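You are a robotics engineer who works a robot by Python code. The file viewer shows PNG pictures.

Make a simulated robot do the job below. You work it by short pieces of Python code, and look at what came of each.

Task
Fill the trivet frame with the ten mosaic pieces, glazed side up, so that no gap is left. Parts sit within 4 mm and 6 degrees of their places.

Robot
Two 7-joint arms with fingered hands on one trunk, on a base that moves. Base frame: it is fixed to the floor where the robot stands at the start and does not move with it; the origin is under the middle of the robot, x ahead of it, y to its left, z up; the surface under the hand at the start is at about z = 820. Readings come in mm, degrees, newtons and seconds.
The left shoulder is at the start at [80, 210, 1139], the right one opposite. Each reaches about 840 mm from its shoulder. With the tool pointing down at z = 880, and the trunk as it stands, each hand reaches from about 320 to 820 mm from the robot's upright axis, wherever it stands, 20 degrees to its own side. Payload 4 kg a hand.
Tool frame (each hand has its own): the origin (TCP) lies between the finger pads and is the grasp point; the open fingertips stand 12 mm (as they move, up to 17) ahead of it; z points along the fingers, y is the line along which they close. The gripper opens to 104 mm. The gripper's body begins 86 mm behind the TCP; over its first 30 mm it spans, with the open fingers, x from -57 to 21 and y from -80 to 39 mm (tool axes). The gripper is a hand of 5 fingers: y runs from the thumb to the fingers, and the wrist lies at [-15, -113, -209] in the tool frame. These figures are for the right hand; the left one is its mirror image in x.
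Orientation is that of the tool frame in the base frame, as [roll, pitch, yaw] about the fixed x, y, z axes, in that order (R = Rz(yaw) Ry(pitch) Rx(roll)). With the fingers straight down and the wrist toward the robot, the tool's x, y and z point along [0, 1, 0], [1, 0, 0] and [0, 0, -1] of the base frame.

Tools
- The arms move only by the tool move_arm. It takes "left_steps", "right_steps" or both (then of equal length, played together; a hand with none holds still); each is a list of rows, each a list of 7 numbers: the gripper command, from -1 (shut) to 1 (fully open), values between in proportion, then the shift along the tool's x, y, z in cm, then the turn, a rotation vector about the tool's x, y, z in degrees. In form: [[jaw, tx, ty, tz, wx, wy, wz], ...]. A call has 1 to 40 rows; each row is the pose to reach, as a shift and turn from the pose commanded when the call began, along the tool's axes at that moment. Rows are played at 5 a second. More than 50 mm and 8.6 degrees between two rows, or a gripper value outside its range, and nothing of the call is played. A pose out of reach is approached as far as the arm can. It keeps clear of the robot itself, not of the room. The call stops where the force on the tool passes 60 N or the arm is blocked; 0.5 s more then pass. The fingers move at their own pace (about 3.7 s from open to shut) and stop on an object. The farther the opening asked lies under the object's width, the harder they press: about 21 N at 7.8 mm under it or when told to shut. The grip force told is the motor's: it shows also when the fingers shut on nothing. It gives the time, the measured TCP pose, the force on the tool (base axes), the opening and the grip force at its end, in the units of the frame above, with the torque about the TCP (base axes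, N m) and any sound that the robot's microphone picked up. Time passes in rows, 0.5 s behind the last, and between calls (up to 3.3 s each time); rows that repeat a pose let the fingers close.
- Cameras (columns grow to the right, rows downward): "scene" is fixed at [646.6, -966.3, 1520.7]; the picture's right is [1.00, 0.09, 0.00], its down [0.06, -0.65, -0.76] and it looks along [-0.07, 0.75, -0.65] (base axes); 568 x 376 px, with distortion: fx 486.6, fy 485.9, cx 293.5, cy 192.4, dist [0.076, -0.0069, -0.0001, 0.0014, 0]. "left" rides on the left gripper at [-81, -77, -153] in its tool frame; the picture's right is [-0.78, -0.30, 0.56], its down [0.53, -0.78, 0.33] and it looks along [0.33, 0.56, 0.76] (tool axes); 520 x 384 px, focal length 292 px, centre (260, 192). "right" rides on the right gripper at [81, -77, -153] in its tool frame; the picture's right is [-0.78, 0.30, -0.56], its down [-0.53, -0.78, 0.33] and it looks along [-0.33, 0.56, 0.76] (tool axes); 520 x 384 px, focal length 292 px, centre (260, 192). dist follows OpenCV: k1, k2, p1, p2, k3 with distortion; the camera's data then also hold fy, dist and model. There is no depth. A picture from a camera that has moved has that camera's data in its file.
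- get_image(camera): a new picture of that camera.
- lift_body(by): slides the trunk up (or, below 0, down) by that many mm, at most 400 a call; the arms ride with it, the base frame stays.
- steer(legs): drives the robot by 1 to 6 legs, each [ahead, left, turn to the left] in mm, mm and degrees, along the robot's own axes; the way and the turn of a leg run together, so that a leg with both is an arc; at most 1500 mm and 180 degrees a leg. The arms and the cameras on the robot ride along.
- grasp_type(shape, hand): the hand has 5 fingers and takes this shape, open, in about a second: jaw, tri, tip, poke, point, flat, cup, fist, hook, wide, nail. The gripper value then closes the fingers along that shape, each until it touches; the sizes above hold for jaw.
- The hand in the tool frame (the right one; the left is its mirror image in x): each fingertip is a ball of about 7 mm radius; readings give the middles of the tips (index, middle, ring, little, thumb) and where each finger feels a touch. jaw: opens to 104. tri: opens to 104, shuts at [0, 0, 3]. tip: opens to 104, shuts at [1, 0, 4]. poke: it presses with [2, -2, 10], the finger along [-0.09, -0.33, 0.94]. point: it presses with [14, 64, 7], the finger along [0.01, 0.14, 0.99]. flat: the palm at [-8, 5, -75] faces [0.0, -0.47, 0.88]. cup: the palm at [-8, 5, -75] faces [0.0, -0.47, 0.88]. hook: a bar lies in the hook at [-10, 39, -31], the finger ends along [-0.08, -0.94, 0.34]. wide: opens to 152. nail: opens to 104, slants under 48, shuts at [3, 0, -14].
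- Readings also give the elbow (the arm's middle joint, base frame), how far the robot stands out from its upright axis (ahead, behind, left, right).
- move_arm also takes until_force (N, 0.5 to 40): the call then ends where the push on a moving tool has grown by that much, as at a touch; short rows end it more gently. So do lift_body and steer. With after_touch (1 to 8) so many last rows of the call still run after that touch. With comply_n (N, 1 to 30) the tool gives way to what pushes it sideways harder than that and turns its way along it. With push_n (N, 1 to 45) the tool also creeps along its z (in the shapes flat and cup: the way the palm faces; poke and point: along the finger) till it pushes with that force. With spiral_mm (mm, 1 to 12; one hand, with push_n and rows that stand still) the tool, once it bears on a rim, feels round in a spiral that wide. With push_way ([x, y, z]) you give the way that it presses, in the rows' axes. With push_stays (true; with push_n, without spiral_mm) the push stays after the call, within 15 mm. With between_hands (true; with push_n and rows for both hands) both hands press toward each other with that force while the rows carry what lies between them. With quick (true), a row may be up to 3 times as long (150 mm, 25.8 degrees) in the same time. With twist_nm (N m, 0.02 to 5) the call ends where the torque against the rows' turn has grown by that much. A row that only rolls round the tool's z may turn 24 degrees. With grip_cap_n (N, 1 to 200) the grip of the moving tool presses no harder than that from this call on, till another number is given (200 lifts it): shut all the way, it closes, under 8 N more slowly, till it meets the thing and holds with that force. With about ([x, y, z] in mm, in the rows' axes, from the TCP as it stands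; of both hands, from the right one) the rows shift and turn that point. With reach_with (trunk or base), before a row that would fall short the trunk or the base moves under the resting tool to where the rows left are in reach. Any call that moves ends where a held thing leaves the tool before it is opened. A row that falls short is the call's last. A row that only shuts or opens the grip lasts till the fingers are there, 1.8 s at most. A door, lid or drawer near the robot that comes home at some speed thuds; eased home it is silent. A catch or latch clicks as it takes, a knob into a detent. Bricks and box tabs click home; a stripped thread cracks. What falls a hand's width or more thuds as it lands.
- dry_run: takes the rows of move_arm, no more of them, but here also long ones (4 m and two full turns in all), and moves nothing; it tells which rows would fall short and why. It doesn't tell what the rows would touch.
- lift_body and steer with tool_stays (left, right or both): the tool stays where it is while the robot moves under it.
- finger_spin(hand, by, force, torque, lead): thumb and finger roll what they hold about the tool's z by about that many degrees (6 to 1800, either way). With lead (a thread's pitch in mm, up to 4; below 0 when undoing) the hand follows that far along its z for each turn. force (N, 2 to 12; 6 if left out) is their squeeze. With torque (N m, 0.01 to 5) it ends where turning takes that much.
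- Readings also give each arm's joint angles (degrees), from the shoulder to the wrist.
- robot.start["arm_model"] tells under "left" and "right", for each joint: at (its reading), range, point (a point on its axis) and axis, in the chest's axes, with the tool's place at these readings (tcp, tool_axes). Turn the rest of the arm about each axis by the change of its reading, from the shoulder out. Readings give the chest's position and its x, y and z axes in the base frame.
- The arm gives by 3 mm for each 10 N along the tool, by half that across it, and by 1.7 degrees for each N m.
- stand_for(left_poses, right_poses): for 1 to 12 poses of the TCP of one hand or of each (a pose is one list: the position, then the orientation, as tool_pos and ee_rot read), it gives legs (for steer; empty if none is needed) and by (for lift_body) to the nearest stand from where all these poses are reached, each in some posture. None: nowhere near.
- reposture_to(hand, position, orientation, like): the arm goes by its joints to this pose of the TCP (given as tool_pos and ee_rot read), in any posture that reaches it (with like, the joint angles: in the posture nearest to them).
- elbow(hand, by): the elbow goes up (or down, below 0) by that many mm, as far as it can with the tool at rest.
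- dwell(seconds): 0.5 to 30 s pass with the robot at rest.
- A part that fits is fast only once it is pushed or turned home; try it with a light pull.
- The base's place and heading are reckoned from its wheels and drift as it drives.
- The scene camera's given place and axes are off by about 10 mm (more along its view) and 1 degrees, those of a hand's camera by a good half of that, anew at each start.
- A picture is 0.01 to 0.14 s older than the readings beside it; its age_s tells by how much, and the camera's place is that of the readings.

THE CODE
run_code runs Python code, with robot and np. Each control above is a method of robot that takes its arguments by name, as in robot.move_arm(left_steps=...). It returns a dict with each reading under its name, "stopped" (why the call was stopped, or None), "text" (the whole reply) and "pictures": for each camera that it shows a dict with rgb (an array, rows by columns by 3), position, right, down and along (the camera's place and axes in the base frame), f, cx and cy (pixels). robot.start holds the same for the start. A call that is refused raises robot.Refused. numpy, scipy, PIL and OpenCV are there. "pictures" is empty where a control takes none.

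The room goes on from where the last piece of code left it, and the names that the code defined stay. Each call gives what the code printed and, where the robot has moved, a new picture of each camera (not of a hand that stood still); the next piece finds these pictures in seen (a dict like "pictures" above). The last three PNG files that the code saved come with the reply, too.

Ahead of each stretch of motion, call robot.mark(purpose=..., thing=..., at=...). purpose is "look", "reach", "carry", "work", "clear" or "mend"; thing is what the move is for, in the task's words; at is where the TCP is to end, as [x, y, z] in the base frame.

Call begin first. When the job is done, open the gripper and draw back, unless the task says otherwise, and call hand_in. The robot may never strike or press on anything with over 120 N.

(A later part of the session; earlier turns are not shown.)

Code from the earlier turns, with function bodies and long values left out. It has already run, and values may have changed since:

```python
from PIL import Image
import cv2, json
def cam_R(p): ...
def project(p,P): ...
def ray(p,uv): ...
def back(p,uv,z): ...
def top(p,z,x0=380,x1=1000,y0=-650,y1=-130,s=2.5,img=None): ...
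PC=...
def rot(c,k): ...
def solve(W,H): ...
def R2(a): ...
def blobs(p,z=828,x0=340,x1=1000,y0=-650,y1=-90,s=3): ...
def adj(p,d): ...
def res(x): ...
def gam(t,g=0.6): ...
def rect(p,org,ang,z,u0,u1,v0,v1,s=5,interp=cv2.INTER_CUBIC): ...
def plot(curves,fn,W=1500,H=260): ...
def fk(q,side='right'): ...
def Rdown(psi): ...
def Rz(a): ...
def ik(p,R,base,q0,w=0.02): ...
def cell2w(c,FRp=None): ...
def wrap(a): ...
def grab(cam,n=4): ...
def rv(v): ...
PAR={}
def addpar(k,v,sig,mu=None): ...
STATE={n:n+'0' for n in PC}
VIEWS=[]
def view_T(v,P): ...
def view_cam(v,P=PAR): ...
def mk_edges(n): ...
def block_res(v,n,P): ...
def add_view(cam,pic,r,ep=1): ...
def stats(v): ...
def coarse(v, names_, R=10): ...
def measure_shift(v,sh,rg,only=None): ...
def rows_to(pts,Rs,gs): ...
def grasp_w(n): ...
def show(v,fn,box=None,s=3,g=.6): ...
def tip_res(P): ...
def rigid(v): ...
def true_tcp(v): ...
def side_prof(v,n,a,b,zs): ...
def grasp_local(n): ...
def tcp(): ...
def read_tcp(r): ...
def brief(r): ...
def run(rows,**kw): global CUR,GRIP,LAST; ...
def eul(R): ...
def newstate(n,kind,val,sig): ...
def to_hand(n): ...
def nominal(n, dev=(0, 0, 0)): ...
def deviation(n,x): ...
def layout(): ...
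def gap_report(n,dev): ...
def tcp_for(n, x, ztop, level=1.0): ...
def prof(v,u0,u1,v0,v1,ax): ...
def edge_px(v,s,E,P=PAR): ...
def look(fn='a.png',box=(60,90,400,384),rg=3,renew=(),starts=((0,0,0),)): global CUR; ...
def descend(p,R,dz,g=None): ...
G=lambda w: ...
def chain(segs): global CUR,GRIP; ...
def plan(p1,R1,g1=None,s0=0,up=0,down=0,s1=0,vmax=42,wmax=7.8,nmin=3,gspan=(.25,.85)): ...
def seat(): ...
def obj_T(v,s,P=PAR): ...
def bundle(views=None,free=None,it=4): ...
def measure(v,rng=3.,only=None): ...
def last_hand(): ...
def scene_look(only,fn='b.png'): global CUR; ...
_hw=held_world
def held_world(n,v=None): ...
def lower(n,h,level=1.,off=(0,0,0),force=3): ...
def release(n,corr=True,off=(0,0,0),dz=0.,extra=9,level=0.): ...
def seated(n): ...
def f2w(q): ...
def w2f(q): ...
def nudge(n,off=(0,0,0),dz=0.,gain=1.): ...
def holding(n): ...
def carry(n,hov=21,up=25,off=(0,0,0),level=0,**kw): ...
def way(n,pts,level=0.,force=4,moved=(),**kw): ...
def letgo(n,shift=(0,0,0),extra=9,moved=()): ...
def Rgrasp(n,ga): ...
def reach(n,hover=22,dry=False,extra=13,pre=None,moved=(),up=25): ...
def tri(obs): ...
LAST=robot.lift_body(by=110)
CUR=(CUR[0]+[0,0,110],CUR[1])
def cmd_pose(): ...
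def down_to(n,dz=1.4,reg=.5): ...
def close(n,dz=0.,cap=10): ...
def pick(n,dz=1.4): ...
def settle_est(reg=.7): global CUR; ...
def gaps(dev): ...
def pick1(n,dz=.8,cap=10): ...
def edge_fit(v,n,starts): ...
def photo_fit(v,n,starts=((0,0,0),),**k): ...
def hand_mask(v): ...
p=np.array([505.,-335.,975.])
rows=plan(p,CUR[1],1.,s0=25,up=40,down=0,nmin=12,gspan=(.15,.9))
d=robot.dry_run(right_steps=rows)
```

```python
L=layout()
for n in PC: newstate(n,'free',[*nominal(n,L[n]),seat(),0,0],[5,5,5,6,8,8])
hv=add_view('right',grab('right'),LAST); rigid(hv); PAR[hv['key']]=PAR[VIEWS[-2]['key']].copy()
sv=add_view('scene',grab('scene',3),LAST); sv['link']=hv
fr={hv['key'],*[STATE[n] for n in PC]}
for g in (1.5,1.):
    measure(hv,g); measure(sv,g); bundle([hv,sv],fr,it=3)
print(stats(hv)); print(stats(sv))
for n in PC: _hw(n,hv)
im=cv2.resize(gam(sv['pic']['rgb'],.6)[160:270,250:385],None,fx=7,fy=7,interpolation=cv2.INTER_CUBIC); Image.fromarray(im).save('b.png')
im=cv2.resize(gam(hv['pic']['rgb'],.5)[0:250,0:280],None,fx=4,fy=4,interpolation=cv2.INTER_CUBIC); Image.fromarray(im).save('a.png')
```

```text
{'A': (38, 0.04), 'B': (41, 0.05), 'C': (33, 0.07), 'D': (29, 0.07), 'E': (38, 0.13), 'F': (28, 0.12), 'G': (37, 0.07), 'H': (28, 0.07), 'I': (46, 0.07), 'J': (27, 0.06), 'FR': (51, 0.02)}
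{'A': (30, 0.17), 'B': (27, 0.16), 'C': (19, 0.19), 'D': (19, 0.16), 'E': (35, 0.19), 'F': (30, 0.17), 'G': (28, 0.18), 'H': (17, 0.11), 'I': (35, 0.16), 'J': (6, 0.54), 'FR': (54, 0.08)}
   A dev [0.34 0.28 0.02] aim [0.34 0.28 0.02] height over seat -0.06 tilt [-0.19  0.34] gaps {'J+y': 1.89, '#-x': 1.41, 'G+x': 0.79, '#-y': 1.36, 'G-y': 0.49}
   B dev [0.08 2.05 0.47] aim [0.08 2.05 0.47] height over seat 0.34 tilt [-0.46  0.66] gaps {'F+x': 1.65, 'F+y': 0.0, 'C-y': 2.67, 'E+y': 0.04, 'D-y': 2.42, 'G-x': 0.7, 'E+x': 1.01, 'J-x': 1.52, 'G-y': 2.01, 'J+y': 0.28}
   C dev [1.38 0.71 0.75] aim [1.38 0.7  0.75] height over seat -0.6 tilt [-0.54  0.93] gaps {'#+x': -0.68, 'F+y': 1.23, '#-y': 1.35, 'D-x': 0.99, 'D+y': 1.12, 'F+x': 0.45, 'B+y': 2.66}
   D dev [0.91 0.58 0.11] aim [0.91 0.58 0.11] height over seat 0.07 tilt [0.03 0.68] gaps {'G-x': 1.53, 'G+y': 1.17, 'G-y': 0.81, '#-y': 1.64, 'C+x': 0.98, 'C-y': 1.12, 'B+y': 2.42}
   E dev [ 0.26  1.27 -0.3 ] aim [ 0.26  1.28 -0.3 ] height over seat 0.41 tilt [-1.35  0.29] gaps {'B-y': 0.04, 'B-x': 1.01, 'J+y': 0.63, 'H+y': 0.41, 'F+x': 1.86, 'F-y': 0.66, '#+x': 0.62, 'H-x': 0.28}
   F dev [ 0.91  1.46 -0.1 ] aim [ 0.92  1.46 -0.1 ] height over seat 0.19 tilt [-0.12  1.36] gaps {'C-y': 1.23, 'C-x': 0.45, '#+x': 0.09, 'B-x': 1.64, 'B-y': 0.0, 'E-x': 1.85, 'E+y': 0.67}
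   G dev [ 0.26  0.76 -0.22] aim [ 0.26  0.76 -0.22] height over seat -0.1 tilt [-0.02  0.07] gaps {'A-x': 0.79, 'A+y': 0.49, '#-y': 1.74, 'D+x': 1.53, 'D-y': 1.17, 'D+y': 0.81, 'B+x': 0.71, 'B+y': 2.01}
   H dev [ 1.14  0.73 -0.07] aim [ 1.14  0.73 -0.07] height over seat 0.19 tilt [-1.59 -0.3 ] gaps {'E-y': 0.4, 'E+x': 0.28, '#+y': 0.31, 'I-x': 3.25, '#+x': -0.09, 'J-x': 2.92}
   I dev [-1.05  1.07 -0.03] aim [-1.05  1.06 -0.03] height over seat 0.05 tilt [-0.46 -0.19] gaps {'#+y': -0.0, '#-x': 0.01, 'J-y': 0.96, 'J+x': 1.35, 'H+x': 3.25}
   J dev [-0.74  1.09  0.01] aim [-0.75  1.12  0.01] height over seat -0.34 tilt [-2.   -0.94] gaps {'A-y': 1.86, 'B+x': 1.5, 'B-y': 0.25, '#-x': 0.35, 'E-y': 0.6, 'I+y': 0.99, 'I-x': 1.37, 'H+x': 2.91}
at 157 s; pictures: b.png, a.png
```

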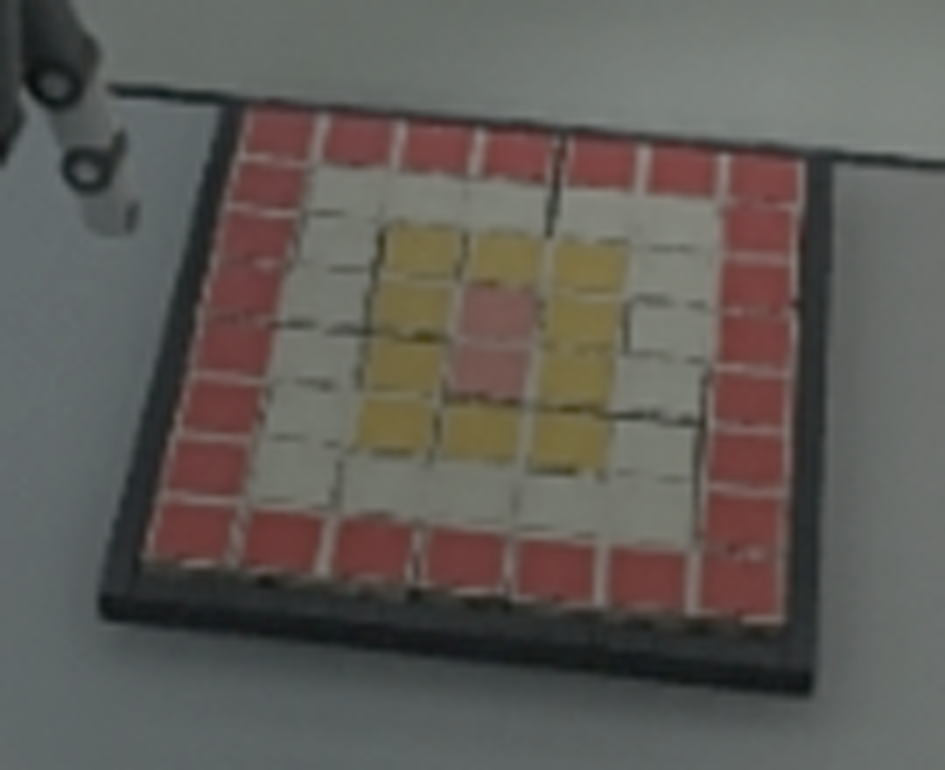

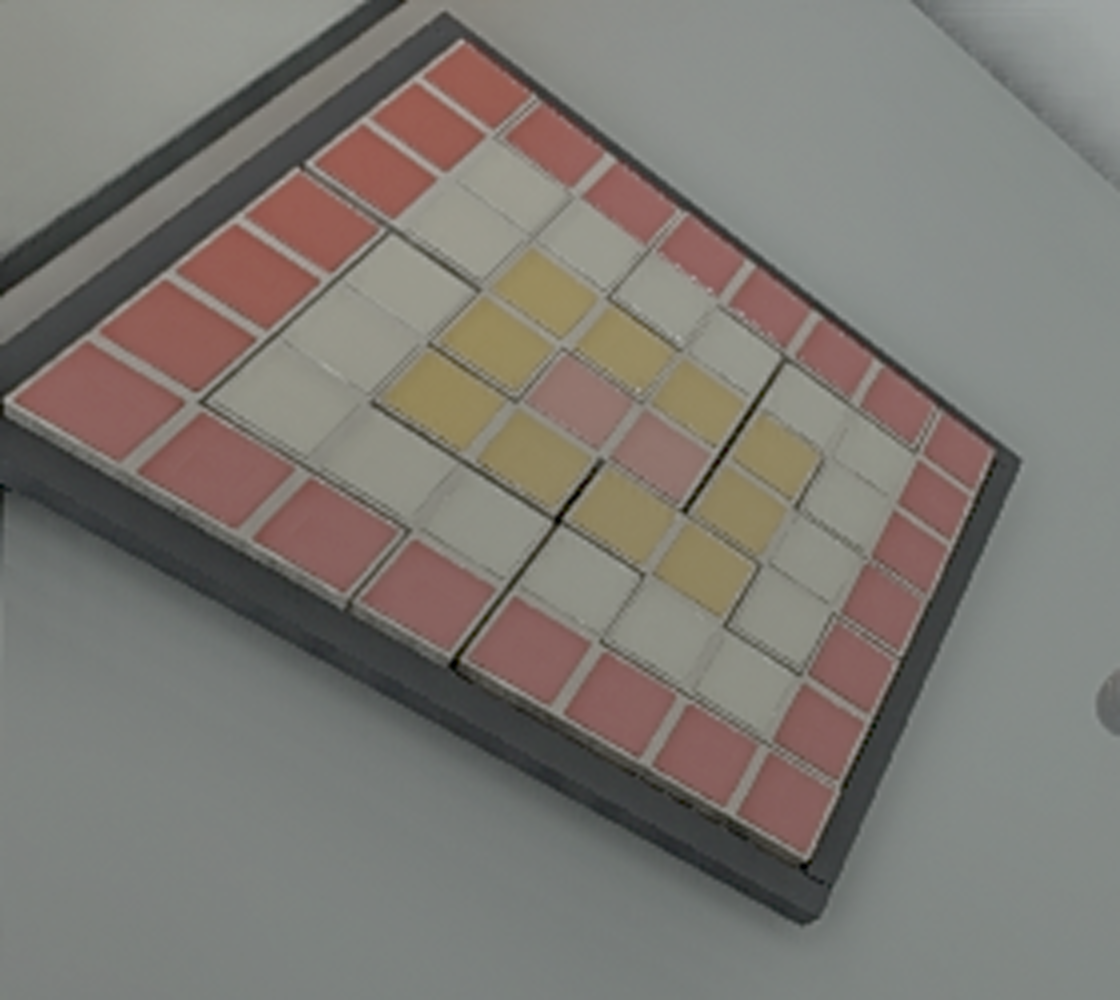

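Request:
hand_in()

```text
Handed in.
```

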